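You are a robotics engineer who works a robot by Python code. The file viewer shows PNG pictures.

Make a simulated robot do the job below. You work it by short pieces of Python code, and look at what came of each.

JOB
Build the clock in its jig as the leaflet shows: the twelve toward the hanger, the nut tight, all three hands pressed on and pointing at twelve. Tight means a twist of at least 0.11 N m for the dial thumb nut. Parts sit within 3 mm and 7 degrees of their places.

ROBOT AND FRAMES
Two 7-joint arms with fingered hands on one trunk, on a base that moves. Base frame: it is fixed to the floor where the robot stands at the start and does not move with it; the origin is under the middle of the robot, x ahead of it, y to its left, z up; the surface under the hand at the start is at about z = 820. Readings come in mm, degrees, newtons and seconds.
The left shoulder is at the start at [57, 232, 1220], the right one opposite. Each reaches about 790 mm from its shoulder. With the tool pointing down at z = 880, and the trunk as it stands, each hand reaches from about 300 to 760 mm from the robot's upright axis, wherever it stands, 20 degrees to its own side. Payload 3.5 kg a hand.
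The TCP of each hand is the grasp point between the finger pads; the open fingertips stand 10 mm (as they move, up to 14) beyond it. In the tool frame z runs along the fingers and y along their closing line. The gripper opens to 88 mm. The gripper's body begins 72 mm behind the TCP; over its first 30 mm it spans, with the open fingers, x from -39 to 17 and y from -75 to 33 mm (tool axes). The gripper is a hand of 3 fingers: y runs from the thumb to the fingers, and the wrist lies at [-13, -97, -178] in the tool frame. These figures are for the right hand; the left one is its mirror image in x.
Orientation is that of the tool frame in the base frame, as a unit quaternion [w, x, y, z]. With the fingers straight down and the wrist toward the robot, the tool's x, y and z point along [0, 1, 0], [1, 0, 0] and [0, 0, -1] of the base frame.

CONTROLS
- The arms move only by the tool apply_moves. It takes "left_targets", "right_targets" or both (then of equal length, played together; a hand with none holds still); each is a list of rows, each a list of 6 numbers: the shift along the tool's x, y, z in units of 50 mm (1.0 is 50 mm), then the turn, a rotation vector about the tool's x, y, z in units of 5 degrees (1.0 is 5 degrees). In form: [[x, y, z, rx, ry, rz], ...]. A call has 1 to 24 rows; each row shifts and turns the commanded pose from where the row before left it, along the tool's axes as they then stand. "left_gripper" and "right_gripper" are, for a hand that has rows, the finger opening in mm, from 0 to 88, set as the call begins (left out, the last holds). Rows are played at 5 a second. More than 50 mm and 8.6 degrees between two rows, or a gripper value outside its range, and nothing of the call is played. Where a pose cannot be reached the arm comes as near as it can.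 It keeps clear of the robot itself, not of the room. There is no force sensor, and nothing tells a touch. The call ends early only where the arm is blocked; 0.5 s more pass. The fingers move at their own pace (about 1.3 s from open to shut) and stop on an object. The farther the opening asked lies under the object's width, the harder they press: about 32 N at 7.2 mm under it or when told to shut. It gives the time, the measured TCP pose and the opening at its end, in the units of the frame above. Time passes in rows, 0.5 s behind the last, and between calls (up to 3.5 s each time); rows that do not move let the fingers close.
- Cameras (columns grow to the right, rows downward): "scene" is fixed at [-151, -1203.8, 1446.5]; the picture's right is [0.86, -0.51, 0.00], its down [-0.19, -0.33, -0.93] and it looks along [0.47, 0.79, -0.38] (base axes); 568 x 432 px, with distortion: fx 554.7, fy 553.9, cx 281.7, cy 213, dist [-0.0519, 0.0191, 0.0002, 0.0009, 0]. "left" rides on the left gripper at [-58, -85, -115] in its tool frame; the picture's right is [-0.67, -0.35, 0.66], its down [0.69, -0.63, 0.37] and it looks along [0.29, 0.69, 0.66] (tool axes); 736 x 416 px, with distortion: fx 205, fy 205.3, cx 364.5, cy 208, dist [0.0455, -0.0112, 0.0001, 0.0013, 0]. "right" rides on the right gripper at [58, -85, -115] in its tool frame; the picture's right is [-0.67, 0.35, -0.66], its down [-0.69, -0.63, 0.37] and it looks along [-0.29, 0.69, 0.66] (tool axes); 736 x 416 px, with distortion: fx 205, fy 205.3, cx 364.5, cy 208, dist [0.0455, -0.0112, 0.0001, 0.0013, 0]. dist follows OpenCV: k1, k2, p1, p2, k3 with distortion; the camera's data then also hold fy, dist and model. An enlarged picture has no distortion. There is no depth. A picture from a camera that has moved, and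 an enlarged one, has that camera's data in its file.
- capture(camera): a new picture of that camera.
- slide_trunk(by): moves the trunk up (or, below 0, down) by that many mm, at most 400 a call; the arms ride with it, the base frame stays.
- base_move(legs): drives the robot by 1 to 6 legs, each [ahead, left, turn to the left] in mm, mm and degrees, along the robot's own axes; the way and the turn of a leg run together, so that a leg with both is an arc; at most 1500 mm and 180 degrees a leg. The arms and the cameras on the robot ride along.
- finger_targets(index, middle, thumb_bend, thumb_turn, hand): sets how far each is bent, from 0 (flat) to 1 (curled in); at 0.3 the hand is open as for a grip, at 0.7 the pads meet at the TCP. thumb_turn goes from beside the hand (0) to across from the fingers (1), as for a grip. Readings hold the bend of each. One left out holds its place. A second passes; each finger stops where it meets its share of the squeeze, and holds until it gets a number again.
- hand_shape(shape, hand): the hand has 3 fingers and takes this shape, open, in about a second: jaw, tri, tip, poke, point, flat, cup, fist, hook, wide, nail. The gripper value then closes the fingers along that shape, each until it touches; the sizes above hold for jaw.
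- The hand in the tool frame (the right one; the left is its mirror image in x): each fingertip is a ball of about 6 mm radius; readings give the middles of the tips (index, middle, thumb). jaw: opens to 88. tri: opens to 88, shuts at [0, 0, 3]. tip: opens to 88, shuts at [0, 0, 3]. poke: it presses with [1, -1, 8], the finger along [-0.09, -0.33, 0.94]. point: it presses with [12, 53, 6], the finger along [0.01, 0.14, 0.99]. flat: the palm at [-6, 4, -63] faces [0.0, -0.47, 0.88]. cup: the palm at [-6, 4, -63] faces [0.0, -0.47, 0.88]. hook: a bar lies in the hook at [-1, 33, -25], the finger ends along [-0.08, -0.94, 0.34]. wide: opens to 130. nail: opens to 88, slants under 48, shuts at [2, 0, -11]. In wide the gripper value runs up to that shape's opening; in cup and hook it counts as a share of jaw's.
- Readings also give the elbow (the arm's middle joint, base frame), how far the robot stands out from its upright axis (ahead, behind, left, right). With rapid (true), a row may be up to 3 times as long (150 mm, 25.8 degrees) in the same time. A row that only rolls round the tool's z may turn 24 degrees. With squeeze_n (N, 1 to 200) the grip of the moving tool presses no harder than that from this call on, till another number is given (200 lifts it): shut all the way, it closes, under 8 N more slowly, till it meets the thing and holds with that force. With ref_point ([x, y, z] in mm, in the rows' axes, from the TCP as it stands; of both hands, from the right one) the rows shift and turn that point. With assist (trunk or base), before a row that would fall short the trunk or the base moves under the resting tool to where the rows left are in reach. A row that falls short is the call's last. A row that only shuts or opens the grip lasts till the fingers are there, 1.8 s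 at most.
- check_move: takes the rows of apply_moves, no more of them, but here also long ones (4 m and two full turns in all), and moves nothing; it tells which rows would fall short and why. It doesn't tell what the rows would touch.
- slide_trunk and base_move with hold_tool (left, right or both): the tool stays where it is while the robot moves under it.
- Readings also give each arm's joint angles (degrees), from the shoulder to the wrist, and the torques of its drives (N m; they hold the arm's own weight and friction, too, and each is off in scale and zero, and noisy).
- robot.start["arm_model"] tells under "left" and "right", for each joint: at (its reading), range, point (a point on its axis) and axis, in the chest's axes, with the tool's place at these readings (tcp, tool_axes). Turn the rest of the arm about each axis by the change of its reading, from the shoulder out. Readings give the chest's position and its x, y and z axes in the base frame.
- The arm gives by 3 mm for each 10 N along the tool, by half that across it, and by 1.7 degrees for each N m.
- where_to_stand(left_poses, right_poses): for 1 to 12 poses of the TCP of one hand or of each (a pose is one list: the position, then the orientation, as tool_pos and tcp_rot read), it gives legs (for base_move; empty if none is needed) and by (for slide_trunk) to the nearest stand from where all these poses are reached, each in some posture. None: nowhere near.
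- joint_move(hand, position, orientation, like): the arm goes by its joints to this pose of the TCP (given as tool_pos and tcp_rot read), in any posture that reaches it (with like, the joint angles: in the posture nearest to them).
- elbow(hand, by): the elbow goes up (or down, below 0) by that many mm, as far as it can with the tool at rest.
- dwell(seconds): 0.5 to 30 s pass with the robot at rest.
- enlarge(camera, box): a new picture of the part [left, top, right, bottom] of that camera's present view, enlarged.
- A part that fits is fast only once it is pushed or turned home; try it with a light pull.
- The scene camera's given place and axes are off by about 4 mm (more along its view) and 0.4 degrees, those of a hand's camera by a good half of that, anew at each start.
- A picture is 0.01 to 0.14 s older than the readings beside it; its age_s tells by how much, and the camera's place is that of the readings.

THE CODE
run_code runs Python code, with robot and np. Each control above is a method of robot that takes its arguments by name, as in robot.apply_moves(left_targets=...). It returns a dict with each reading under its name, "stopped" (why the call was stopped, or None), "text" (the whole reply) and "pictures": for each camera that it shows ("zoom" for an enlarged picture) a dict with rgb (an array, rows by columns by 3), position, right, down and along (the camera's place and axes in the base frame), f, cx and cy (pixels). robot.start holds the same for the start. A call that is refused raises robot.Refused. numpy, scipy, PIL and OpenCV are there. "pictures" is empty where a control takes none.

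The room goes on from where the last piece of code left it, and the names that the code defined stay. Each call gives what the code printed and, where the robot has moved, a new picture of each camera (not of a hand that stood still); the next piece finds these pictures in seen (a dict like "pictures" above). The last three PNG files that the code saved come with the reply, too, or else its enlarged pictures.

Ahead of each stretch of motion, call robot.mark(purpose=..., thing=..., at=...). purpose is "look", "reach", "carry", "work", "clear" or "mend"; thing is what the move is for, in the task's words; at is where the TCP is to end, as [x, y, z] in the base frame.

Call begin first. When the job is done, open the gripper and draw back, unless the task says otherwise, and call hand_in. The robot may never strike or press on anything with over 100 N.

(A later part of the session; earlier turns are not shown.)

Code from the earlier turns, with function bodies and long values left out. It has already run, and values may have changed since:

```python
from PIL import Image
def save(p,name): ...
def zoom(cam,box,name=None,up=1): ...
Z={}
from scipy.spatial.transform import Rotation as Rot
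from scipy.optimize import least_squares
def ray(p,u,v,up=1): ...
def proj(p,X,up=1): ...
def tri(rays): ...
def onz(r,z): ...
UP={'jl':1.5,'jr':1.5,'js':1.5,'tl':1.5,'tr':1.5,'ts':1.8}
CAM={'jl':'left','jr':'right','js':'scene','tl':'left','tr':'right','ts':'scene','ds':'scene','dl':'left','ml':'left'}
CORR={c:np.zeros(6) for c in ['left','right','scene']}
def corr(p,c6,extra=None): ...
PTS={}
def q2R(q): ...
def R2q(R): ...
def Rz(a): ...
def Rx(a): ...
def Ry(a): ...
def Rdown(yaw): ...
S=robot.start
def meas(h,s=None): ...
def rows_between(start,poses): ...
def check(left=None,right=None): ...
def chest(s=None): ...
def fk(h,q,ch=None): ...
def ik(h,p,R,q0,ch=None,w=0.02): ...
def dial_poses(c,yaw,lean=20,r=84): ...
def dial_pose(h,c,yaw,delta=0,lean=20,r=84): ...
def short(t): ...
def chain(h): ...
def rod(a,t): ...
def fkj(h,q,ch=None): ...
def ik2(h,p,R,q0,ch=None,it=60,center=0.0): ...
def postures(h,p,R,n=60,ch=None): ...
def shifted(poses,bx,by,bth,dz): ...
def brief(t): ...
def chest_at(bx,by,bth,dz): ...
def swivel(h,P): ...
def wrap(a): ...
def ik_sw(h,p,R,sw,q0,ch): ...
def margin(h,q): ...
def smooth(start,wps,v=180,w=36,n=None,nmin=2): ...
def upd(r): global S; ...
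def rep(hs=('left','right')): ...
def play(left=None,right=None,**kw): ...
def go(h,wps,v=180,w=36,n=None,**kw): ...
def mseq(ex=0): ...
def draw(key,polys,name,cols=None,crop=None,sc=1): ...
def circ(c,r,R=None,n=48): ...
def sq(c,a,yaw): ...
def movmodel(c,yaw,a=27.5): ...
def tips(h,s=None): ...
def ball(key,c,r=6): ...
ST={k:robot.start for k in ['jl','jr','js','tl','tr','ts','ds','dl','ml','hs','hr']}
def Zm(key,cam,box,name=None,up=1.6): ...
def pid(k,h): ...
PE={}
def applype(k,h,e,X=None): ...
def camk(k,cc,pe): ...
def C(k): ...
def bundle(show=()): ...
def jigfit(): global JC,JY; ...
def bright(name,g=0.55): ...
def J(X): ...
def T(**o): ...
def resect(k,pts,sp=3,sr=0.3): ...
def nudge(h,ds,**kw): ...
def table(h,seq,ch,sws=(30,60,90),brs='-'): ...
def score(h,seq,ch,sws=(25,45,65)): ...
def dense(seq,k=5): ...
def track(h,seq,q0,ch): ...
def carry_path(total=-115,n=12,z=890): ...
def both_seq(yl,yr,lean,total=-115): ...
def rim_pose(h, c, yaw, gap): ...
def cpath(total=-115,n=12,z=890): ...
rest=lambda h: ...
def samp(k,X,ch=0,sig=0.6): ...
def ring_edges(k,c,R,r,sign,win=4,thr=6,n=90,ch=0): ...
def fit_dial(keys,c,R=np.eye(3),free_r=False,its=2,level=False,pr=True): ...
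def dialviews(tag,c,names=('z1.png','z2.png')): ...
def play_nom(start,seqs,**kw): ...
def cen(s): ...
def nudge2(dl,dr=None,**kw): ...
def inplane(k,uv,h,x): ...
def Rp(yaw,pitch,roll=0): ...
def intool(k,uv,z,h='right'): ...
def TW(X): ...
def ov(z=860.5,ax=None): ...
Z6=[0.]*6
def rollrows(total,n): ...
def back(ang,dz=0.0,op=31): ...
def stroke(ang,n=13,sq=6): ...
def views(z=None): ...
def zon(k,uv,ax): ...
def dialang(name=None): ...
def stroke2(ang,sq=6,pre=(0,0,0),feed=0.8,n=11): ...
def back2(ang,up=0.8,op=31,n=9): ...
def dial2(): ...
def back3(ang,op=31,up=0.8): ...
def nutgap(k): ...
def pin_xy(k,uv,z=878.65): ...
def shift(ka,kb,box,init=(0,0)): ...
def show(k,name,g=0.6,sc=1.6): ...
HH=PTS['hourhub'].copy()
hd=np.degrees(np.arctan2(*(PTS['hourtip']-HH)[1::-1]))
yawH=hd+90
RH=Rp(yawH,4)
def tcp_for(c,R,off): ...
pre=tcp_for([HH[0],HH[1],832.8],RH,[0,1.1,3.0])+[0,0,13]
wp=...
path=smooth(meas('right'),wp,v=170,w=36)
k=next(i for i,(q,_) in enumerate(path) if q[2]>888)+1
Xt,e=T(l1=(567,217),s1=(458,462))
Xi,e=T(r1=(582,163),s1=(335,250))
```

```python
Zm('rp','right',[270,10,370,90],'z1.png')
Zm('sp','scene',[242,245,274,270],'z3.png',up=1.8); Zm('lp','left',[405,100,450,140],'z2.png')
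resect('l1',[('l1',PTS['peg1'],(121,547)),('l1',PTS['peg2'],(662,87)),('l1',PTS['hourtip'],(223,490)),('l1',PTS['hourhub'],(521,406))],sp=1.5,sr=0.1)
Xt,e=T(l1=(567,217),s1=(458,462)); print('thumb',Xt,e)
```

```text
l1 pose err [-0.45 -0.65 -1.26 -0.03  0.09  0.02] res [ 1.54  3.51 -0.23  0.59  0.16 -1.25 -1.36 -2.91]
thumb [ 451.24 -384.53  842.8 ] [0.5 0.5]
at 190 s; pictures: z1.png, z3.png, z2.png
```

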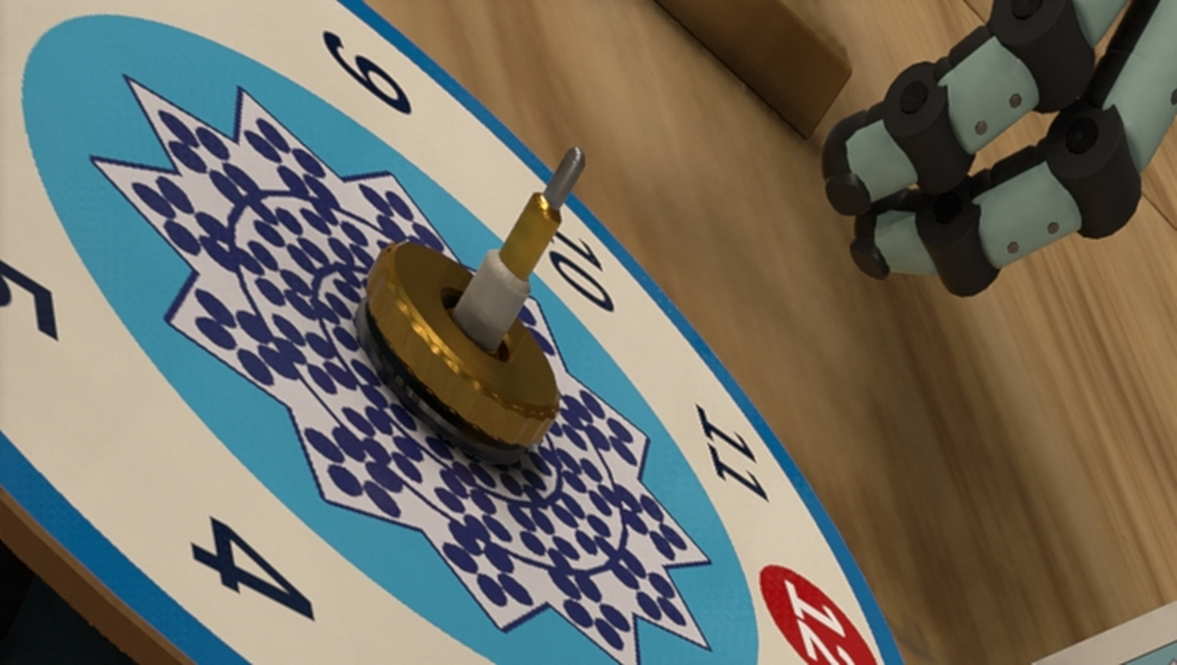

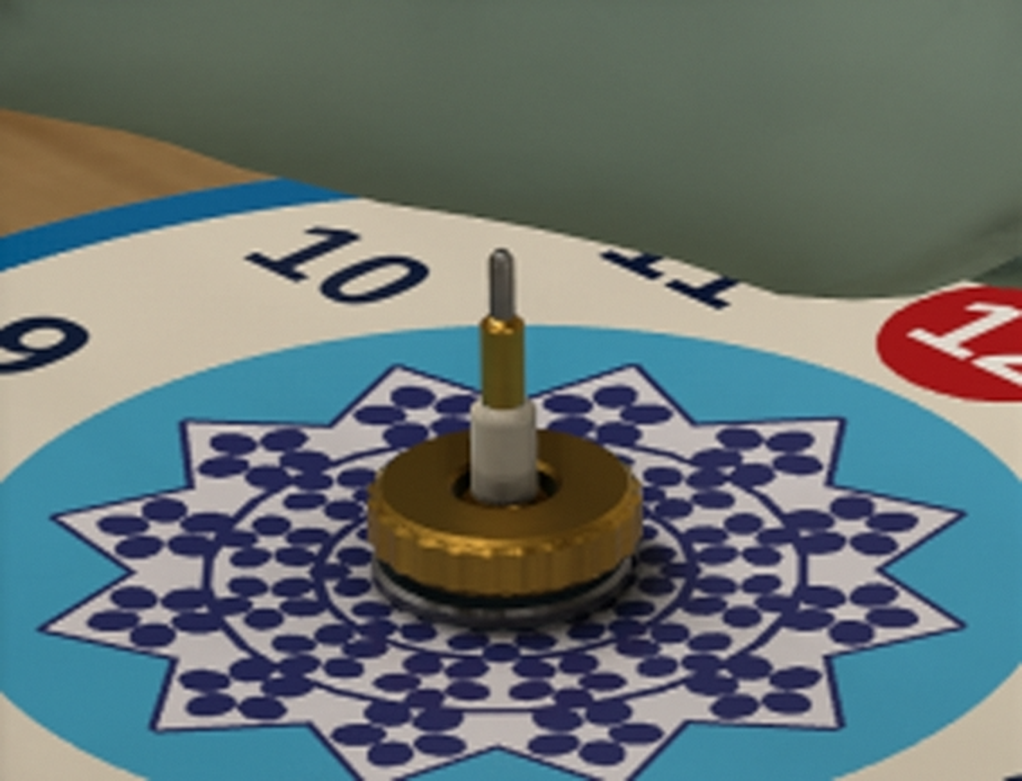

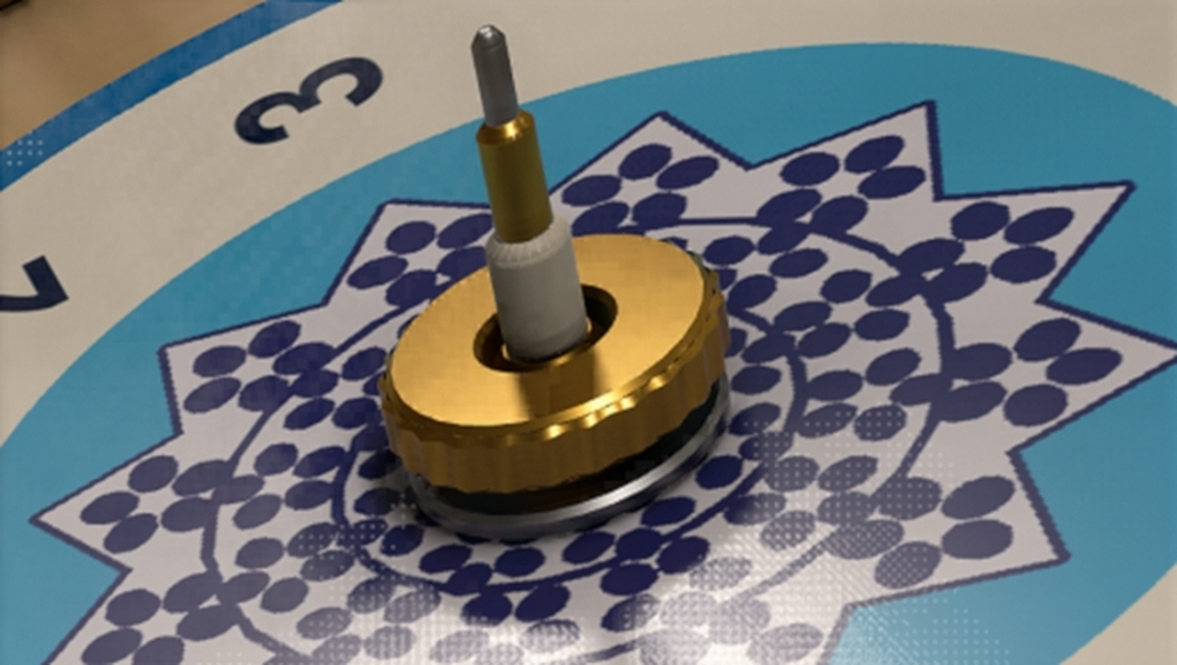

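```python
def solve(obs,prior={},sp=1.5,sr=0.15,sx=0.3,pr=True):
    names=list(obs); pids=[]
    for n in names:
        for k in obs[n]:
            if CAM[k]!='scene' and pid(k,CAM[k]) not in pids: pids.append(pid(k,CAM[k]))
    X0=[np.array(prior[n],float) if n in prior else T(**obs[n])[0] for n in names]
    def f(x):
        pe={p:x[6*i:6*i+6] for i,p in enumerate(pids)}; o=6*len(pids); out=[]; cams={}
        for j,n in enumerate(names):
            X=x[o+3*j:o+3*j+3]
            for k,uv in obs[n].items():
                if k not in cams: cams[k]=camk(k,CORR,pe)
                out+=list((proj(cams[k],X,UP[k])-uv)/2.0)
            if n in prior: out+=list((X-prior[n])/sx)
        for p in pids: out+=list(pe[p][:3]/sp)+list(pe[p][3:]/sr)
        return np.array(out)
    s=least_squares(f,np.r_[np.zeros(6*len(pids)),np.ravel(X0)])
    for i,p in enumerate(pids):
        PE[p]=s.x[6*i:6*i+6]
        if pr: print(p,PE[p])
    o=6*len(pids); out={n:s.x[o+3*j:o+3*j+3] for j,n in enumerate(names)}
    if pr: print(out,'rms',np.sqrt(np.mean(s.fun**2)).round(2),'max',np.abs(s.fun).max().round(1))
    return out
def truepose(h='right'):
    p,R=meas(h); e=PE.get((h,)+tuple(S[h+'_tool_pos']),np.zeros(6))
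    return p+e[:3],Rot.from_rotvec(np.radians(e[3:])).as_matrix()@R
o=solve(dict(pin=dict(sp=(502,249),lp=(487,27),rp=(579,149)),hourhub=dict(r1=(503,368),l1=(521,406)),hourtip=dict(l1=(223,490),s1=(958,512)),
 peg1=dict(l1=(121,547),s1=(718,167)),peg2=dict(l1=(662,87),s1=(601,689),rw=(527,415)),minhub=dict(rw=(811,524)),mintip=dict(rw=(665,644)),
 thumb=dict(l1=(567,217),s1=(458,462)),index=dict(r1=(582,163),s1=(335,250))),prior={n:PTS[n] for n in ('hourhub','hourtip','peg1','peg2','minhub','mintip')})
pt,Rt=truepose()
for n in ('hourhub','thumb','index'): print(n,Rt.T@(o[n]-pt))
print(pt)
```

```text
('left', 444.2, -24.2, 867.4) [-0.26 -0.09 -0.78  0.04  0.04 -0.05]
('right', 457.7, -369.9, 848.0) [ 0.02 -1.54 -0.12  0.01  0.05 -0.03]
{'pin': array([ 399.  , -182.04,  878.38]), 'hourhub': array([ 459.81, -369.22,  832.37]), 'hourtip': array([ 499.54, -392.22,  826.68]), 'peg1': array([ 502.46, -351.57,  840.5 ]), 'peg2': array([ 441.96, -417.95,  840.35]), 'minhub': array([ 534.36, -444.81,  833.69]), 'mintip': array([ 470.74, -456.01,  843.  ]), 'thumb': array([ 451.08, -384.53,  842.68]), 'index': array([ 460.32, -352.08,  844.56])} rms 0.52 max 2.1
hourhub [-0.76  1.82 15.69]
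thumb [ -0.76 -15.     4.1 ]
index [ 7.36 17.79  4.67]
[ 457.72 -371.44  847.88]
at 190 s; pictures: none, as the robot has not moved
```

```python
nudge('right',[[0.5,0.3,-3.5],[0.5,0.3,-5],[0.1,0.1,-3.5],[0,0,-1.5]],grip=16)
rep(['right']); print(S['right_joint torques'])
Zm('r1','right',[325,210,395,275],'z2.png'); Zm('s1','scene',[308,284,346,312],'z3.png',up=1.8); Zm('l1','left',[365,66,410,102],'z1.png'); Zm('rw','right',[260,190,440,400],None)
for n in ('z1.png','z2.png','z3.png'): bright(n,0.7)
```

```text
right [ 459.8 -370.9  836.6] yaw 60.1 z-axis [0.032, 0.064, -0.997] w 17.7 q [34.2, 74.3, -52.2, 83.4, 136.2, -49.6, -58.5] 
   tips [[7.7, 14.2, 3.1], [-7.6, 14.3, 3.3], [-0.3, -14.3, 1.9]] [0.63, 0.63, 0.62, 1.0]
t 191.1 stopped None chest [-2.5, -0.8, 1204.8]
[7.64, 10.48, 4.45, -0.22, -0.01, 0.05, 0.04]
at 191 s; pictures: scene, right, z1.png, z2.png, z3.png
```

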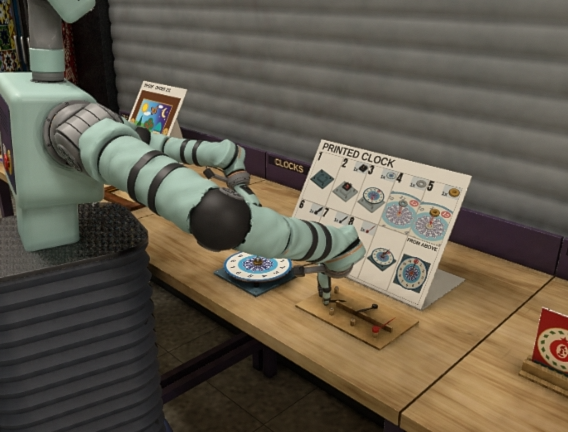

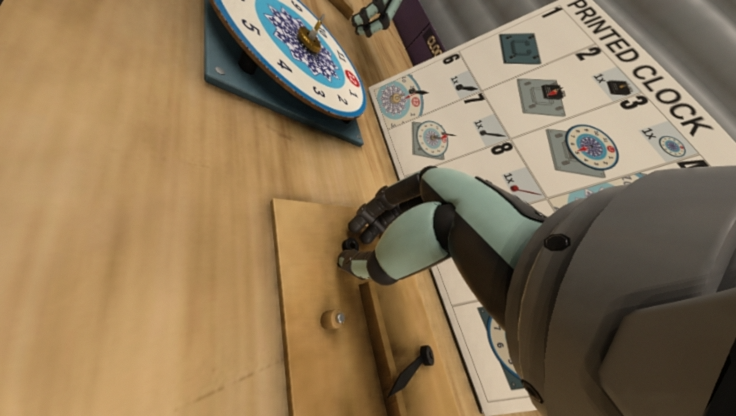

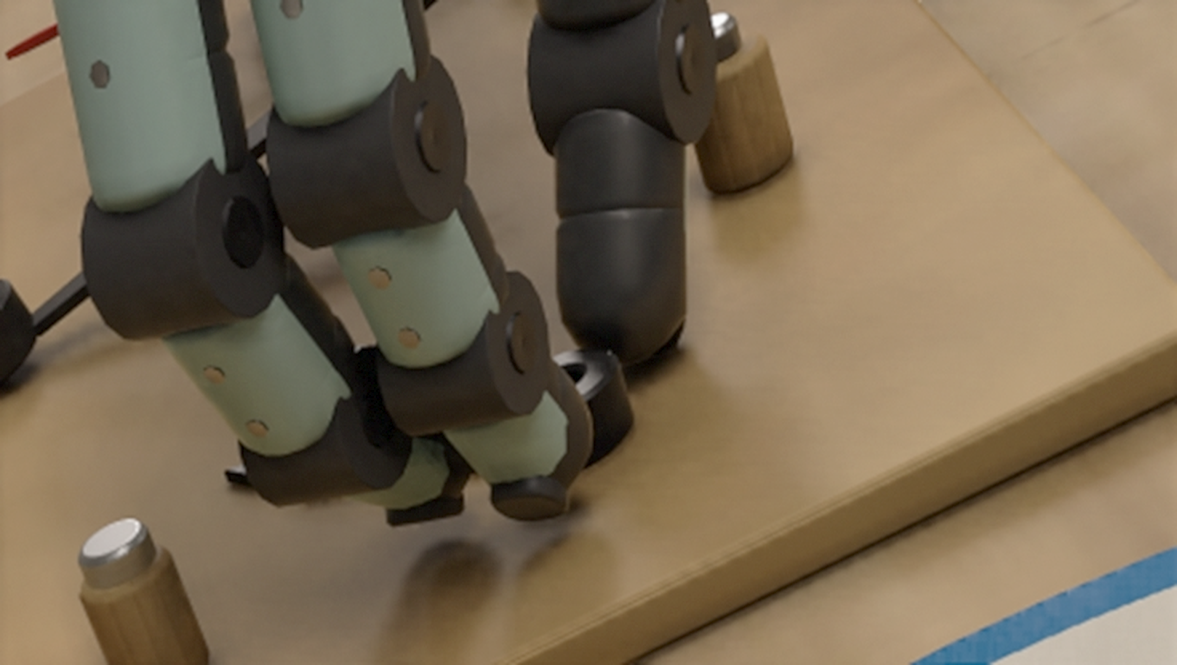

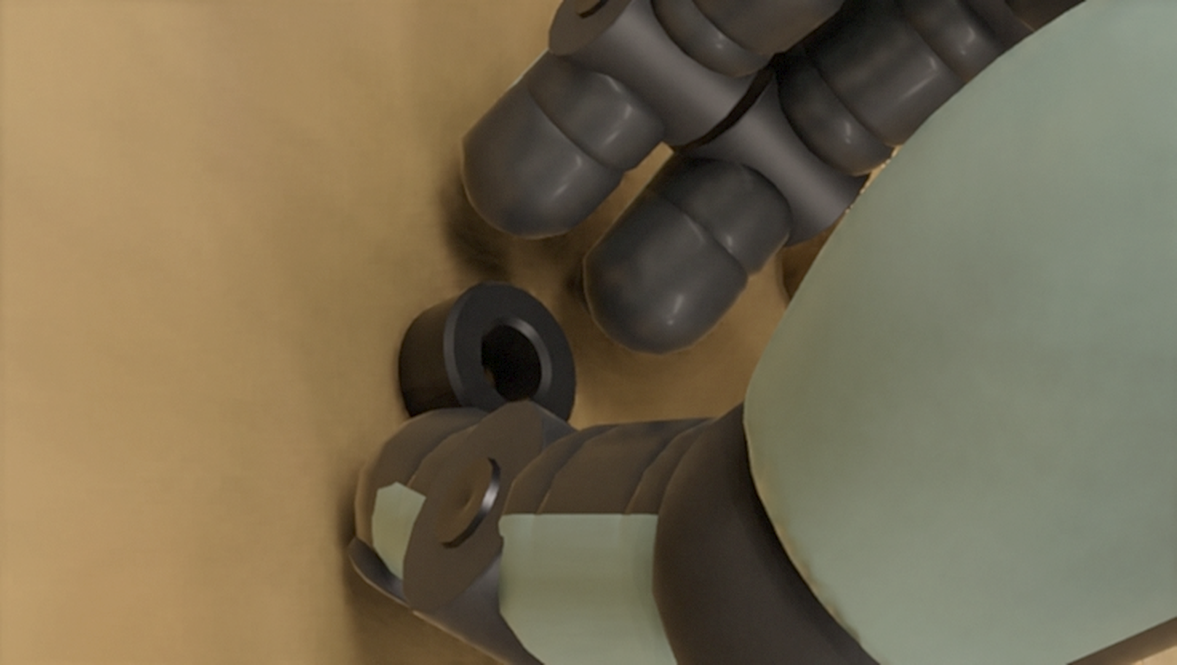

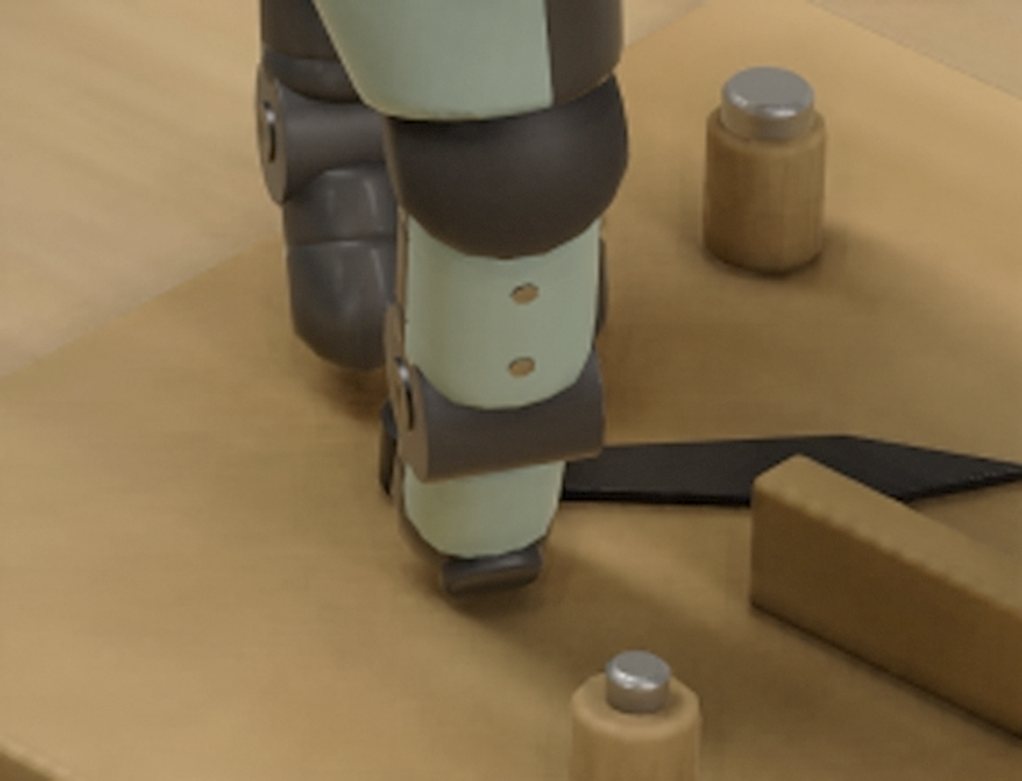

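```python
Zm('rp','right',[270,5,370,85],'z2.png')
show('rw','z1.png',g=0.8)
print({n:np.round(proj(C('rw'),PTS[n],1.6)).tolist() for n in ('hourhub','minhub','mintip','peg2','railL_near')})
Zm('l2','left',[372,74,402,100],'z3.png'); bright('z3.png',0.6)
```

```text
{'hourhub': [595.0, 187.0], 'minhub': [842.0, 532.0], 'mintip': [703.0, 664.0], 'peg2': [557.0, 418.0], 'railL_near': [647.0, 304.0]}
at 191 s; pictures: z2.png, z1.png, z3.png
```

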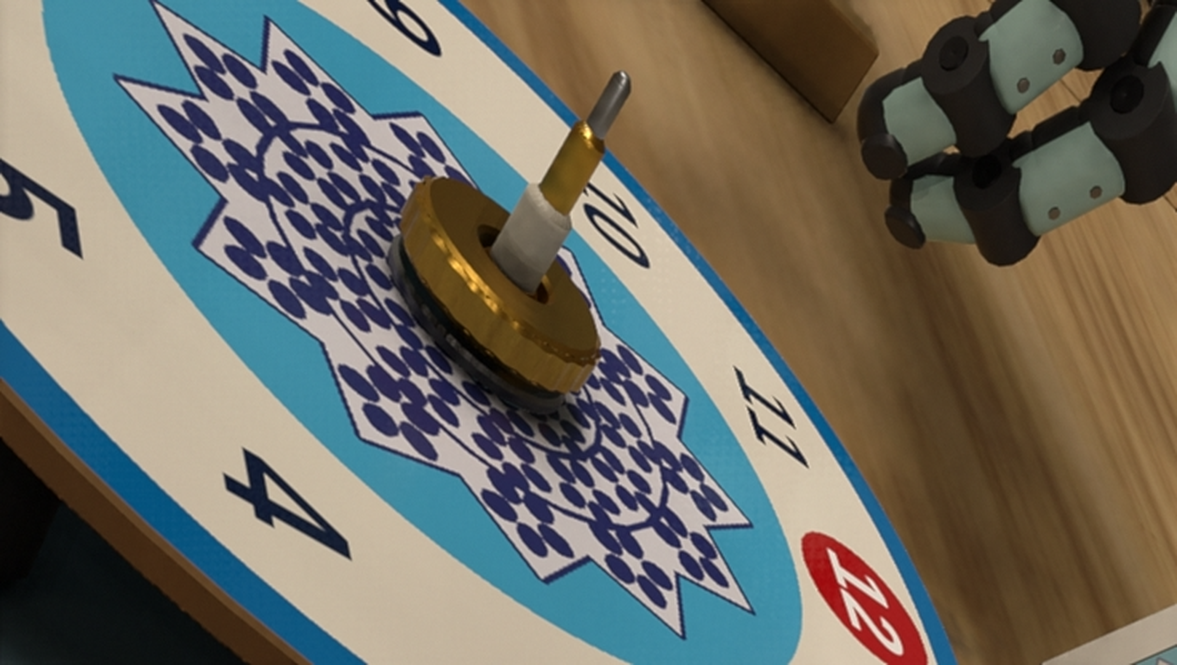

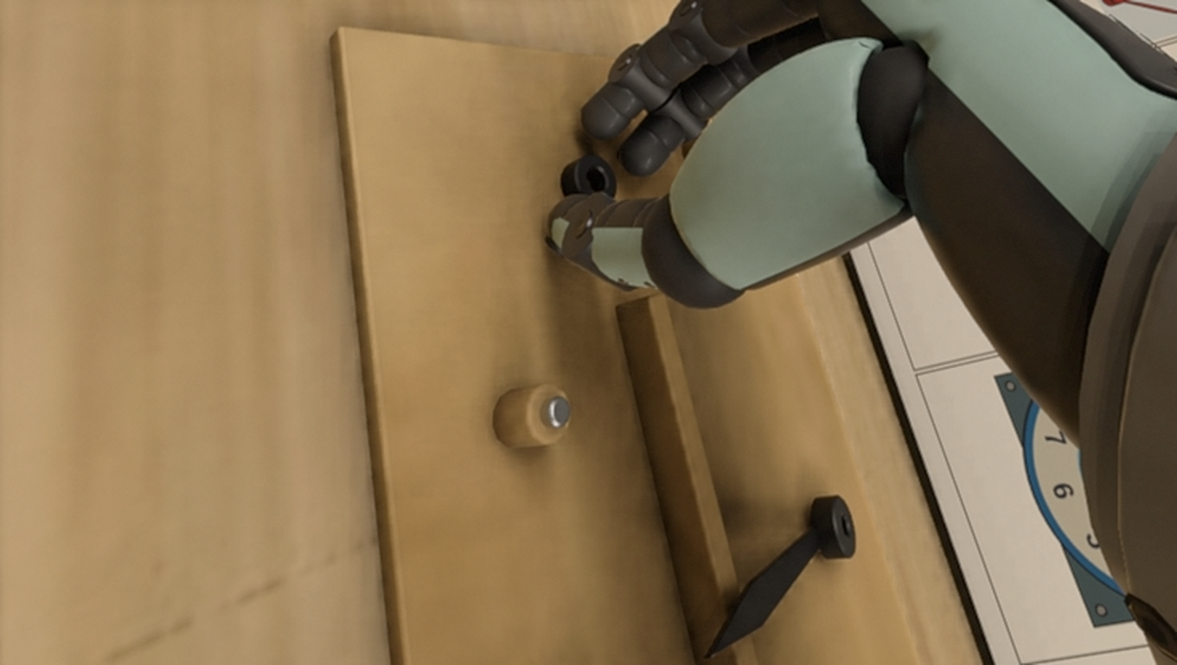

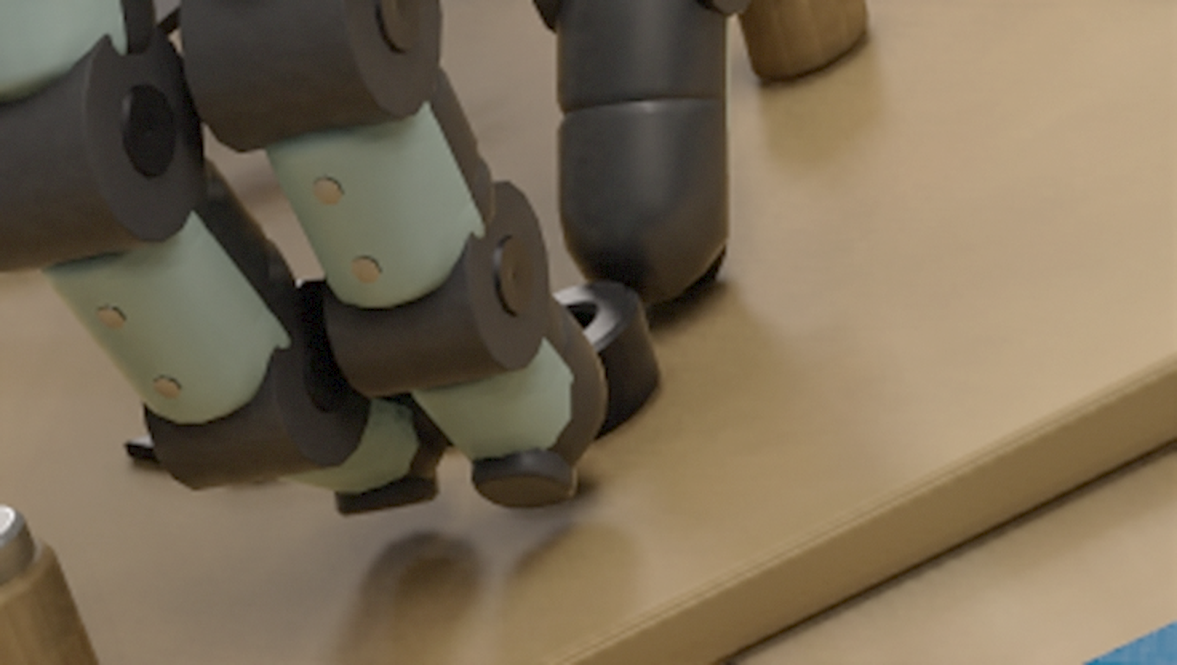

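```python
PIN3=o['pin'].copy()
for n in ('hourhub','hourtip','peg1','peg2','minhub','mintip'): PTS[n]=o[n]
PTS['pin']=PIN3
o=solve(dict(pin=dict(rp=(625,73)),hourhub=dict(r1=(515,361)),
 peg1=dict(l1=(111,539),s1=(767,91)),peg2=dict(s1=(638,667),rw=(559,412)),minhub=dict(rw=(846,527)),mintip=dict(rw=(707,657)),hourtip=dict(l1=(226,474)),
 thumb=dict(l1=(622,298),s1=(477,510)),index=dict(r1=(530,170),s1=(355,308),l1=(530,440))),prior={n:PTS[n] for n in ('pin','hourhub','hourtip','peg1','peg2','minhub','mintip')},sx=0.2)
pt,Rt=truepose()
for n in ('hourhub','thumb','index'): print(n,Rt.T@(o[n]-pt))
print(pt)
```

```text
('right', 459.8, -370.9, 836.6) [ 0.54 -0.95 -1.8  -0.05  0.05 -0.09]
('left', 443.9, -24.2, 867.5) [-1.    1.26 -0.63  0.02 -0.06 -0.02]
{'pin': array([ 398.9 , -182.02,  878.38]), 'hourhub': array([ 459.82, -369.21,  832.38]), 'peg1': array([ 502.48, -351.65,  840.43]), 'peg2': array([ 442.05, -417.98,  840.37]), 'minhub': array([ 534.35, -444.82,  833.68]), 'mintip': array([ 470.72, -455.99,  842.97]), 'hourtip': array([ 499.41, -392.22,  826.59]), 'thumb': array([ 452.86, -381.99,  832.12]), 'index': array([ 460.87, -353.76,  833.78])} rms 0.46 max 1.3
hourhub [1.76 1.85 2.56]
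thumb [  1.4  -12.67   1.81]
index [ 8.58 15.82  2.17]
[ 460.34 -371.85  834.8 ]
at 191 s; pictures: none, as the robot has not moved
```

```python
r=upd(robot.apply_moves(right_targets=[[0.3/50,0.2/50,0.7/50,1.8/5,0,0]]))
r=upd(robot.apply_moves(right_targets=[Z6],right_gripper=0,squeeze_n=3))
rep(['right']); print(S['right_joint torques'])
Zm('r1','right',[325,210,395,275],'z2.png'); Zm('s1','scene',[308,284,346,312],'z3.png',up=1.8); Zm('l2','left',[372,74,402,100],'z1.png'); Zm('rw','right',[260,190,440,400],None)
for n in ('z1.png','z2.png','z3.png'): bright(n,0.65)
```

```text
right [ 458.8 -369.9  837.7] yaw 60.1 z-axis [0.023, 0.033, -0.999] w 3.7 q [35.5, 74.7, -53.8, 84.4, 133.5, -49.0, -56.0] 
   tips [[7.5, 5.7, 3.3], [-7.5, 8.1, 3.8], [-0.2, -12.5, 3.7]] [0.7, 0.68, 0.68, 1.0]
t 192.8 stopped None chest [-3.8, -1.5, 1206.4]
[6.36, 8.31, 4.04, -0.44, 0.14, 0.19, 0.0]
at 193 s; pictures: scene, right, z1.png, z2.png, z3.png
```

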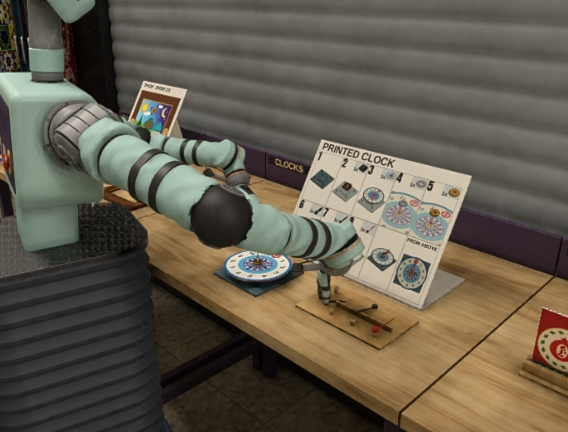

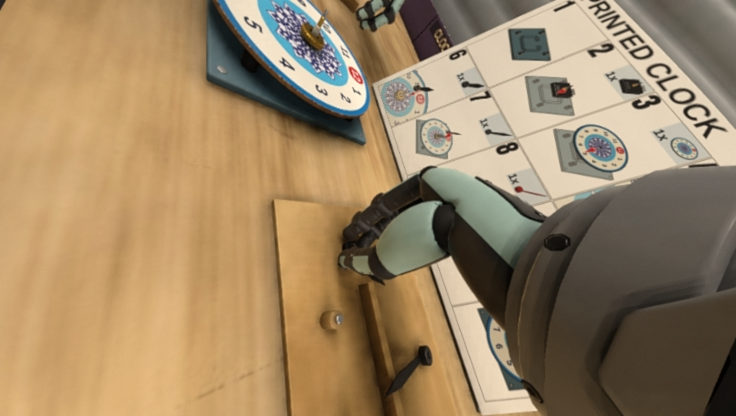

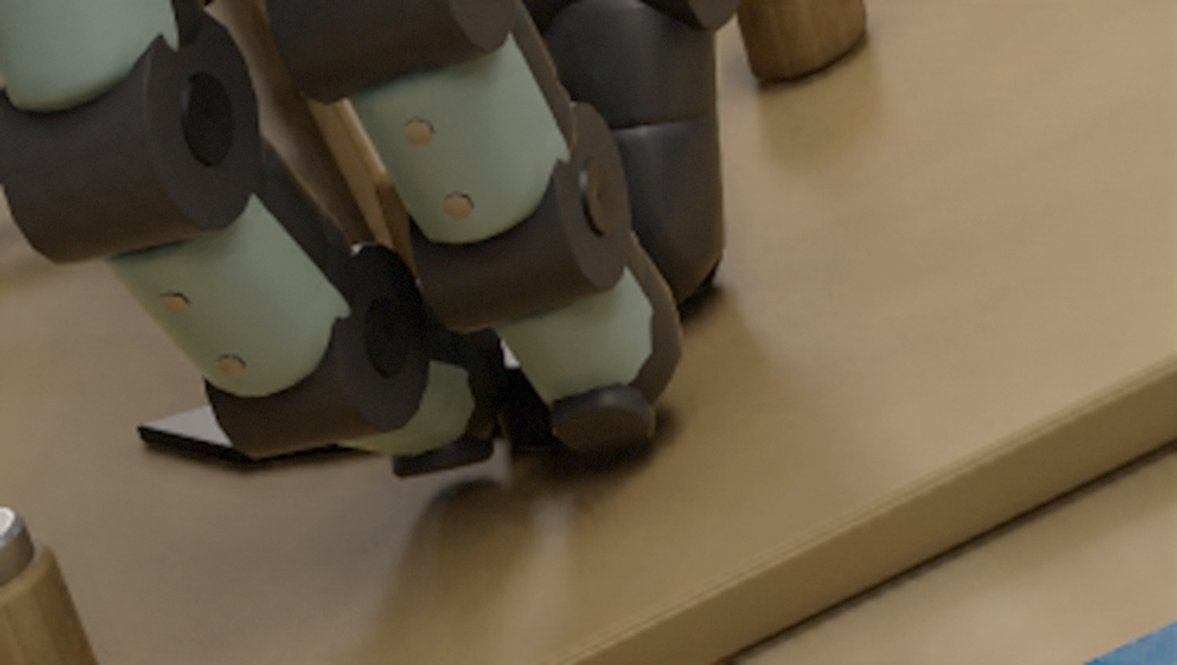

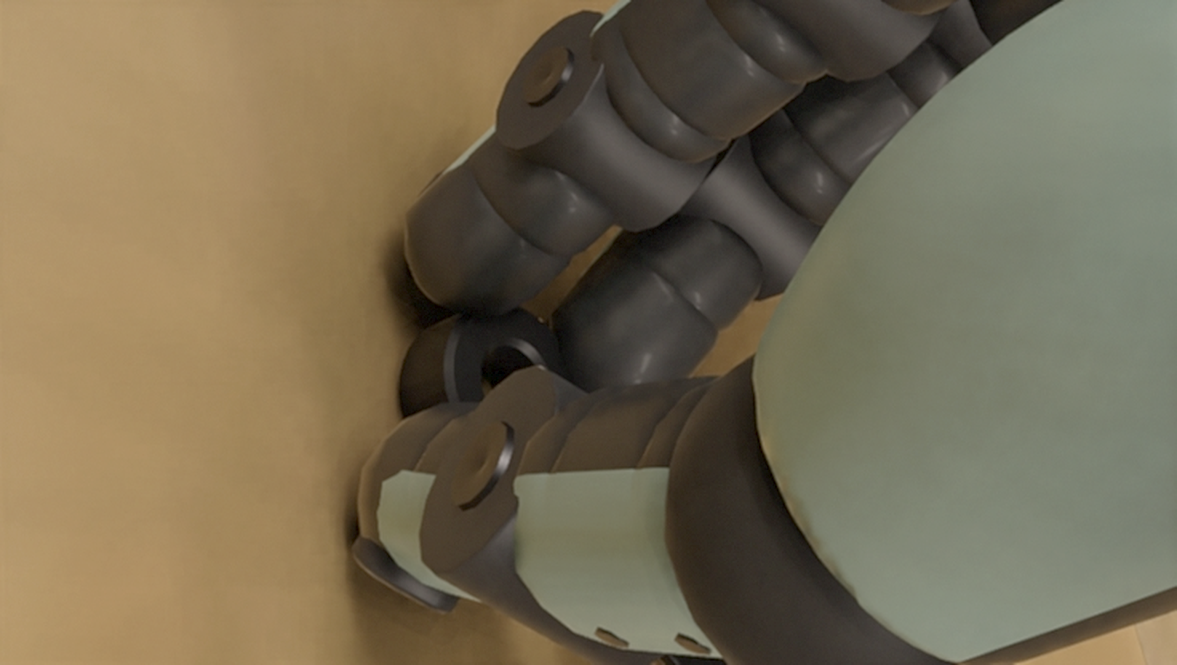

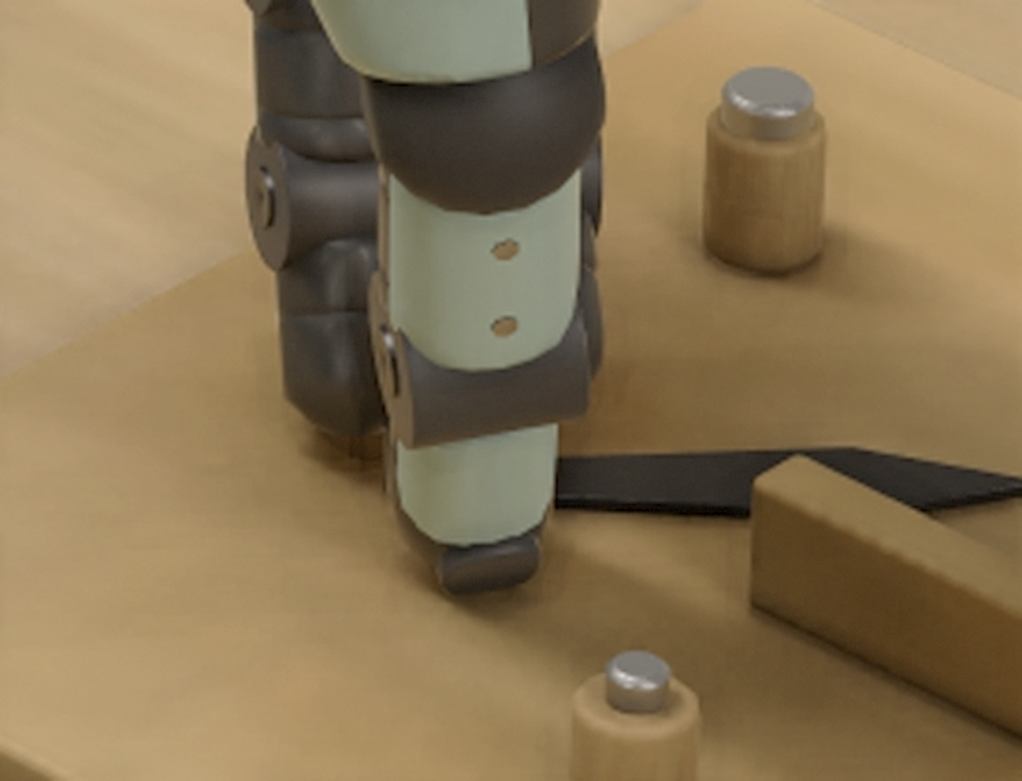

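```python
r=upd(robot.apply_moves(right_targets=[[0,0,0.6/50,1.5/5,0,0]]))
rep(['right']); print(S['right_joint torques'])
Zm('r1','right',[335,222,380,262],'z2.png'); Zm('s1','scene',[308,284,346,312],'z3.png',up=1.8); Zm('l2','left',[372,74,402,100],'z1.png'); Zm('rw','right',[260,190,440,400],None)
for n in ('z1.png','z2.png','z3.png'): bright(n,0.6)
```

```text
right [ 459.2 -369.9  837. ] yaw 60.1 z-axis [0.009, 0.01, -1.0] w 3.2 q [38.4, 75.4, -57.6, 84.6, 133.0, -48.2, -54.7] 
   tips [[7.4, 7.2, 3.4], [-7.1, 6.8, 3.5], [-0.2, -12.5, 3.7]] [0.69, 0.68, 0.68, 1.0]
t 193.4 stopped None chest [-4.3, -1.0, 1205.2]
[7.15, 8.74, 3.58, -0.46, -0.1, 0.15, 0.01]
at 193 s; pictures: scene, z1.png, z2.png, z3.png
```

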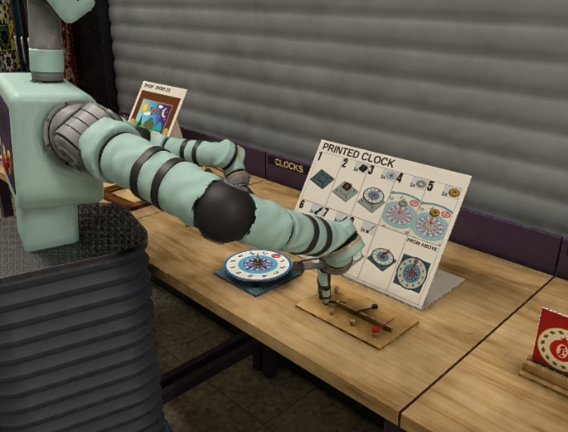

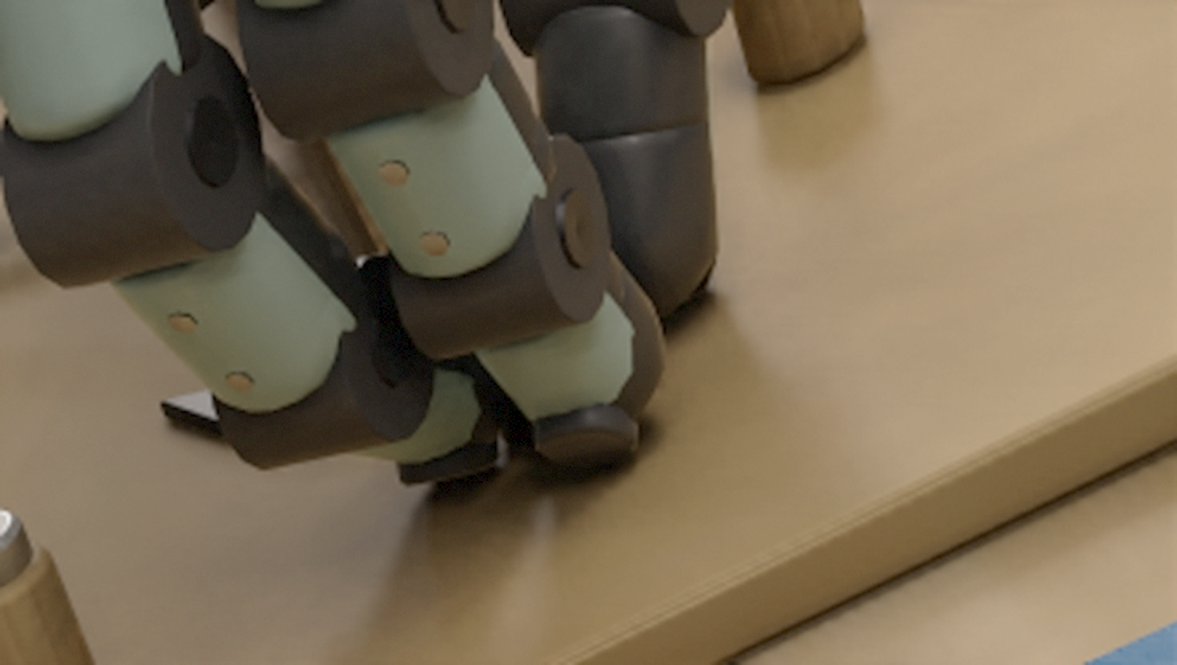

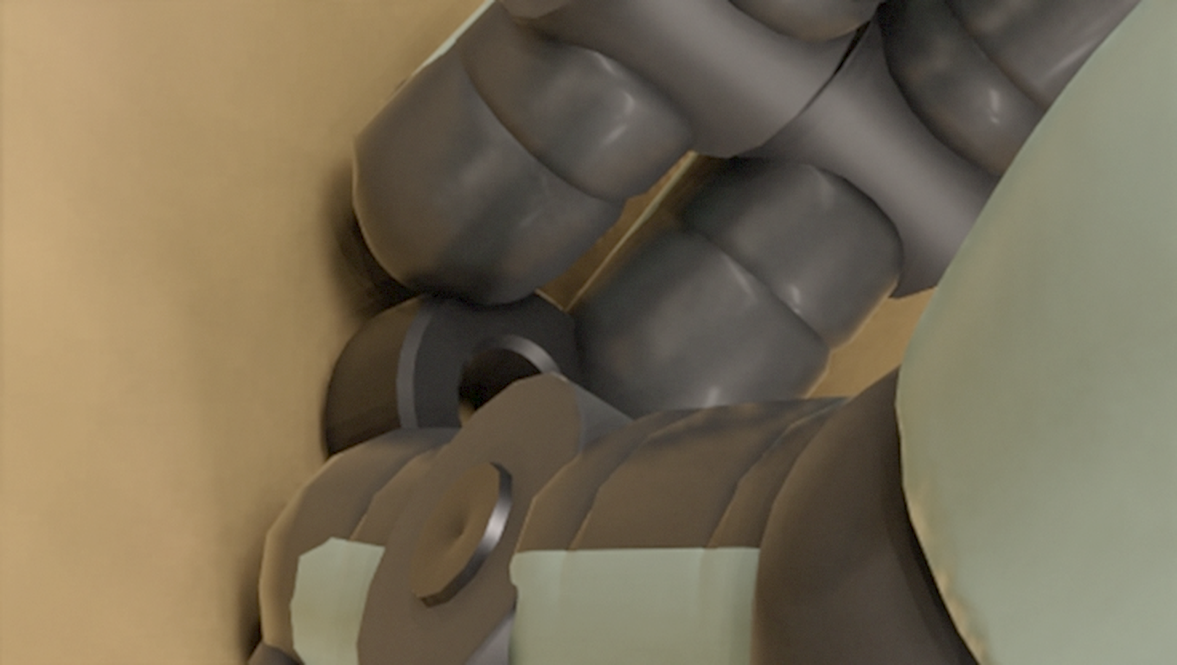

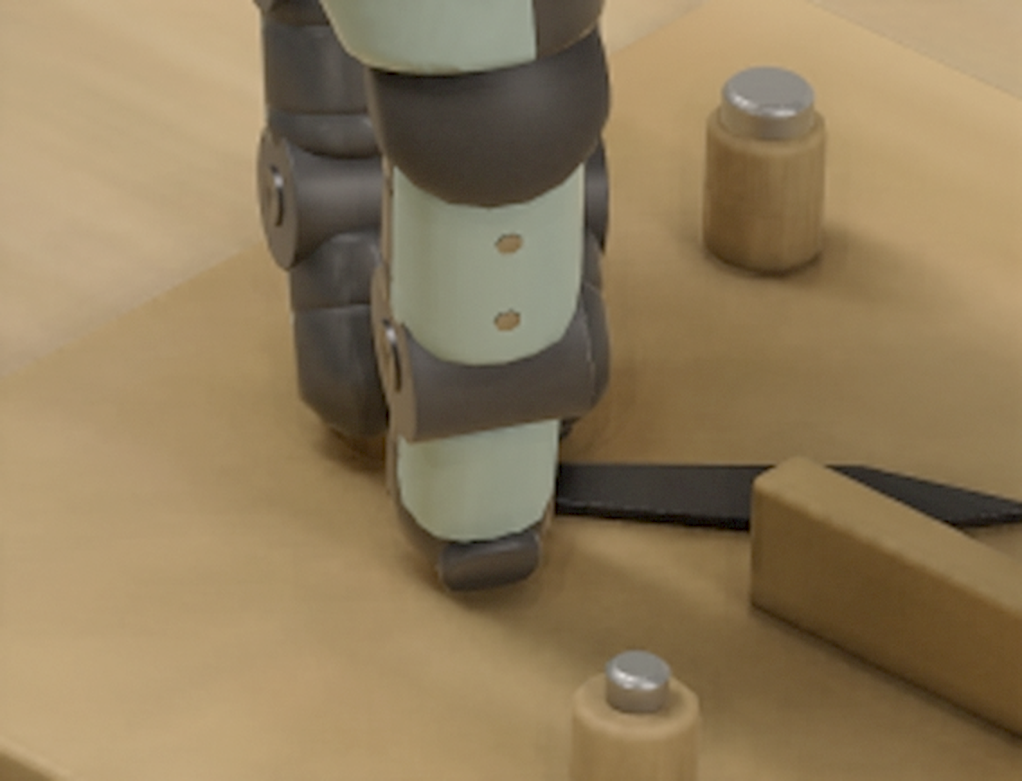

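```python
Z['h0']=Z['r1']; UP['h0']=1.6; CAM['h0']='right'; ST['h0']=ST['r1']
robot.mark(purpose='carry',thing='hour hand',at=[399,-182,866])
nudge('right',[[0,0,3],[0,0,6],[0,0,6]])
Zm('r1','right',[335,222,380,262],'z2.png'); Zm('s1','scene',[308,280,350,312],'z3.png',up=1.8); Zm('l2','left',[366,64,406,100],'z1.png')
rep(['right'])
for n in ('z1.png','z2.png','z3.png'): bright(n,0.6)
```

```text
right [ 458.9 -369.   849.5] yaw 60.2 z-axis [0.011, 0.01, -1.0] w 0.0 q [39.0, 77.1, -57.3, 86.8, 132.9, -48.5, -52.9] 
   tips [[6.7, 2.0, 3.0], [-8.4, 2.1, 3.6], [0.1, -4.4, 3.2]] [0.71, 0.71, 0.7, 1.0]
t 195.1 stopped None chest [-3.2, -2.2, 1205.0]
at 195 s; pictures: scene, right, z1.png, z2.png, z3.png
```

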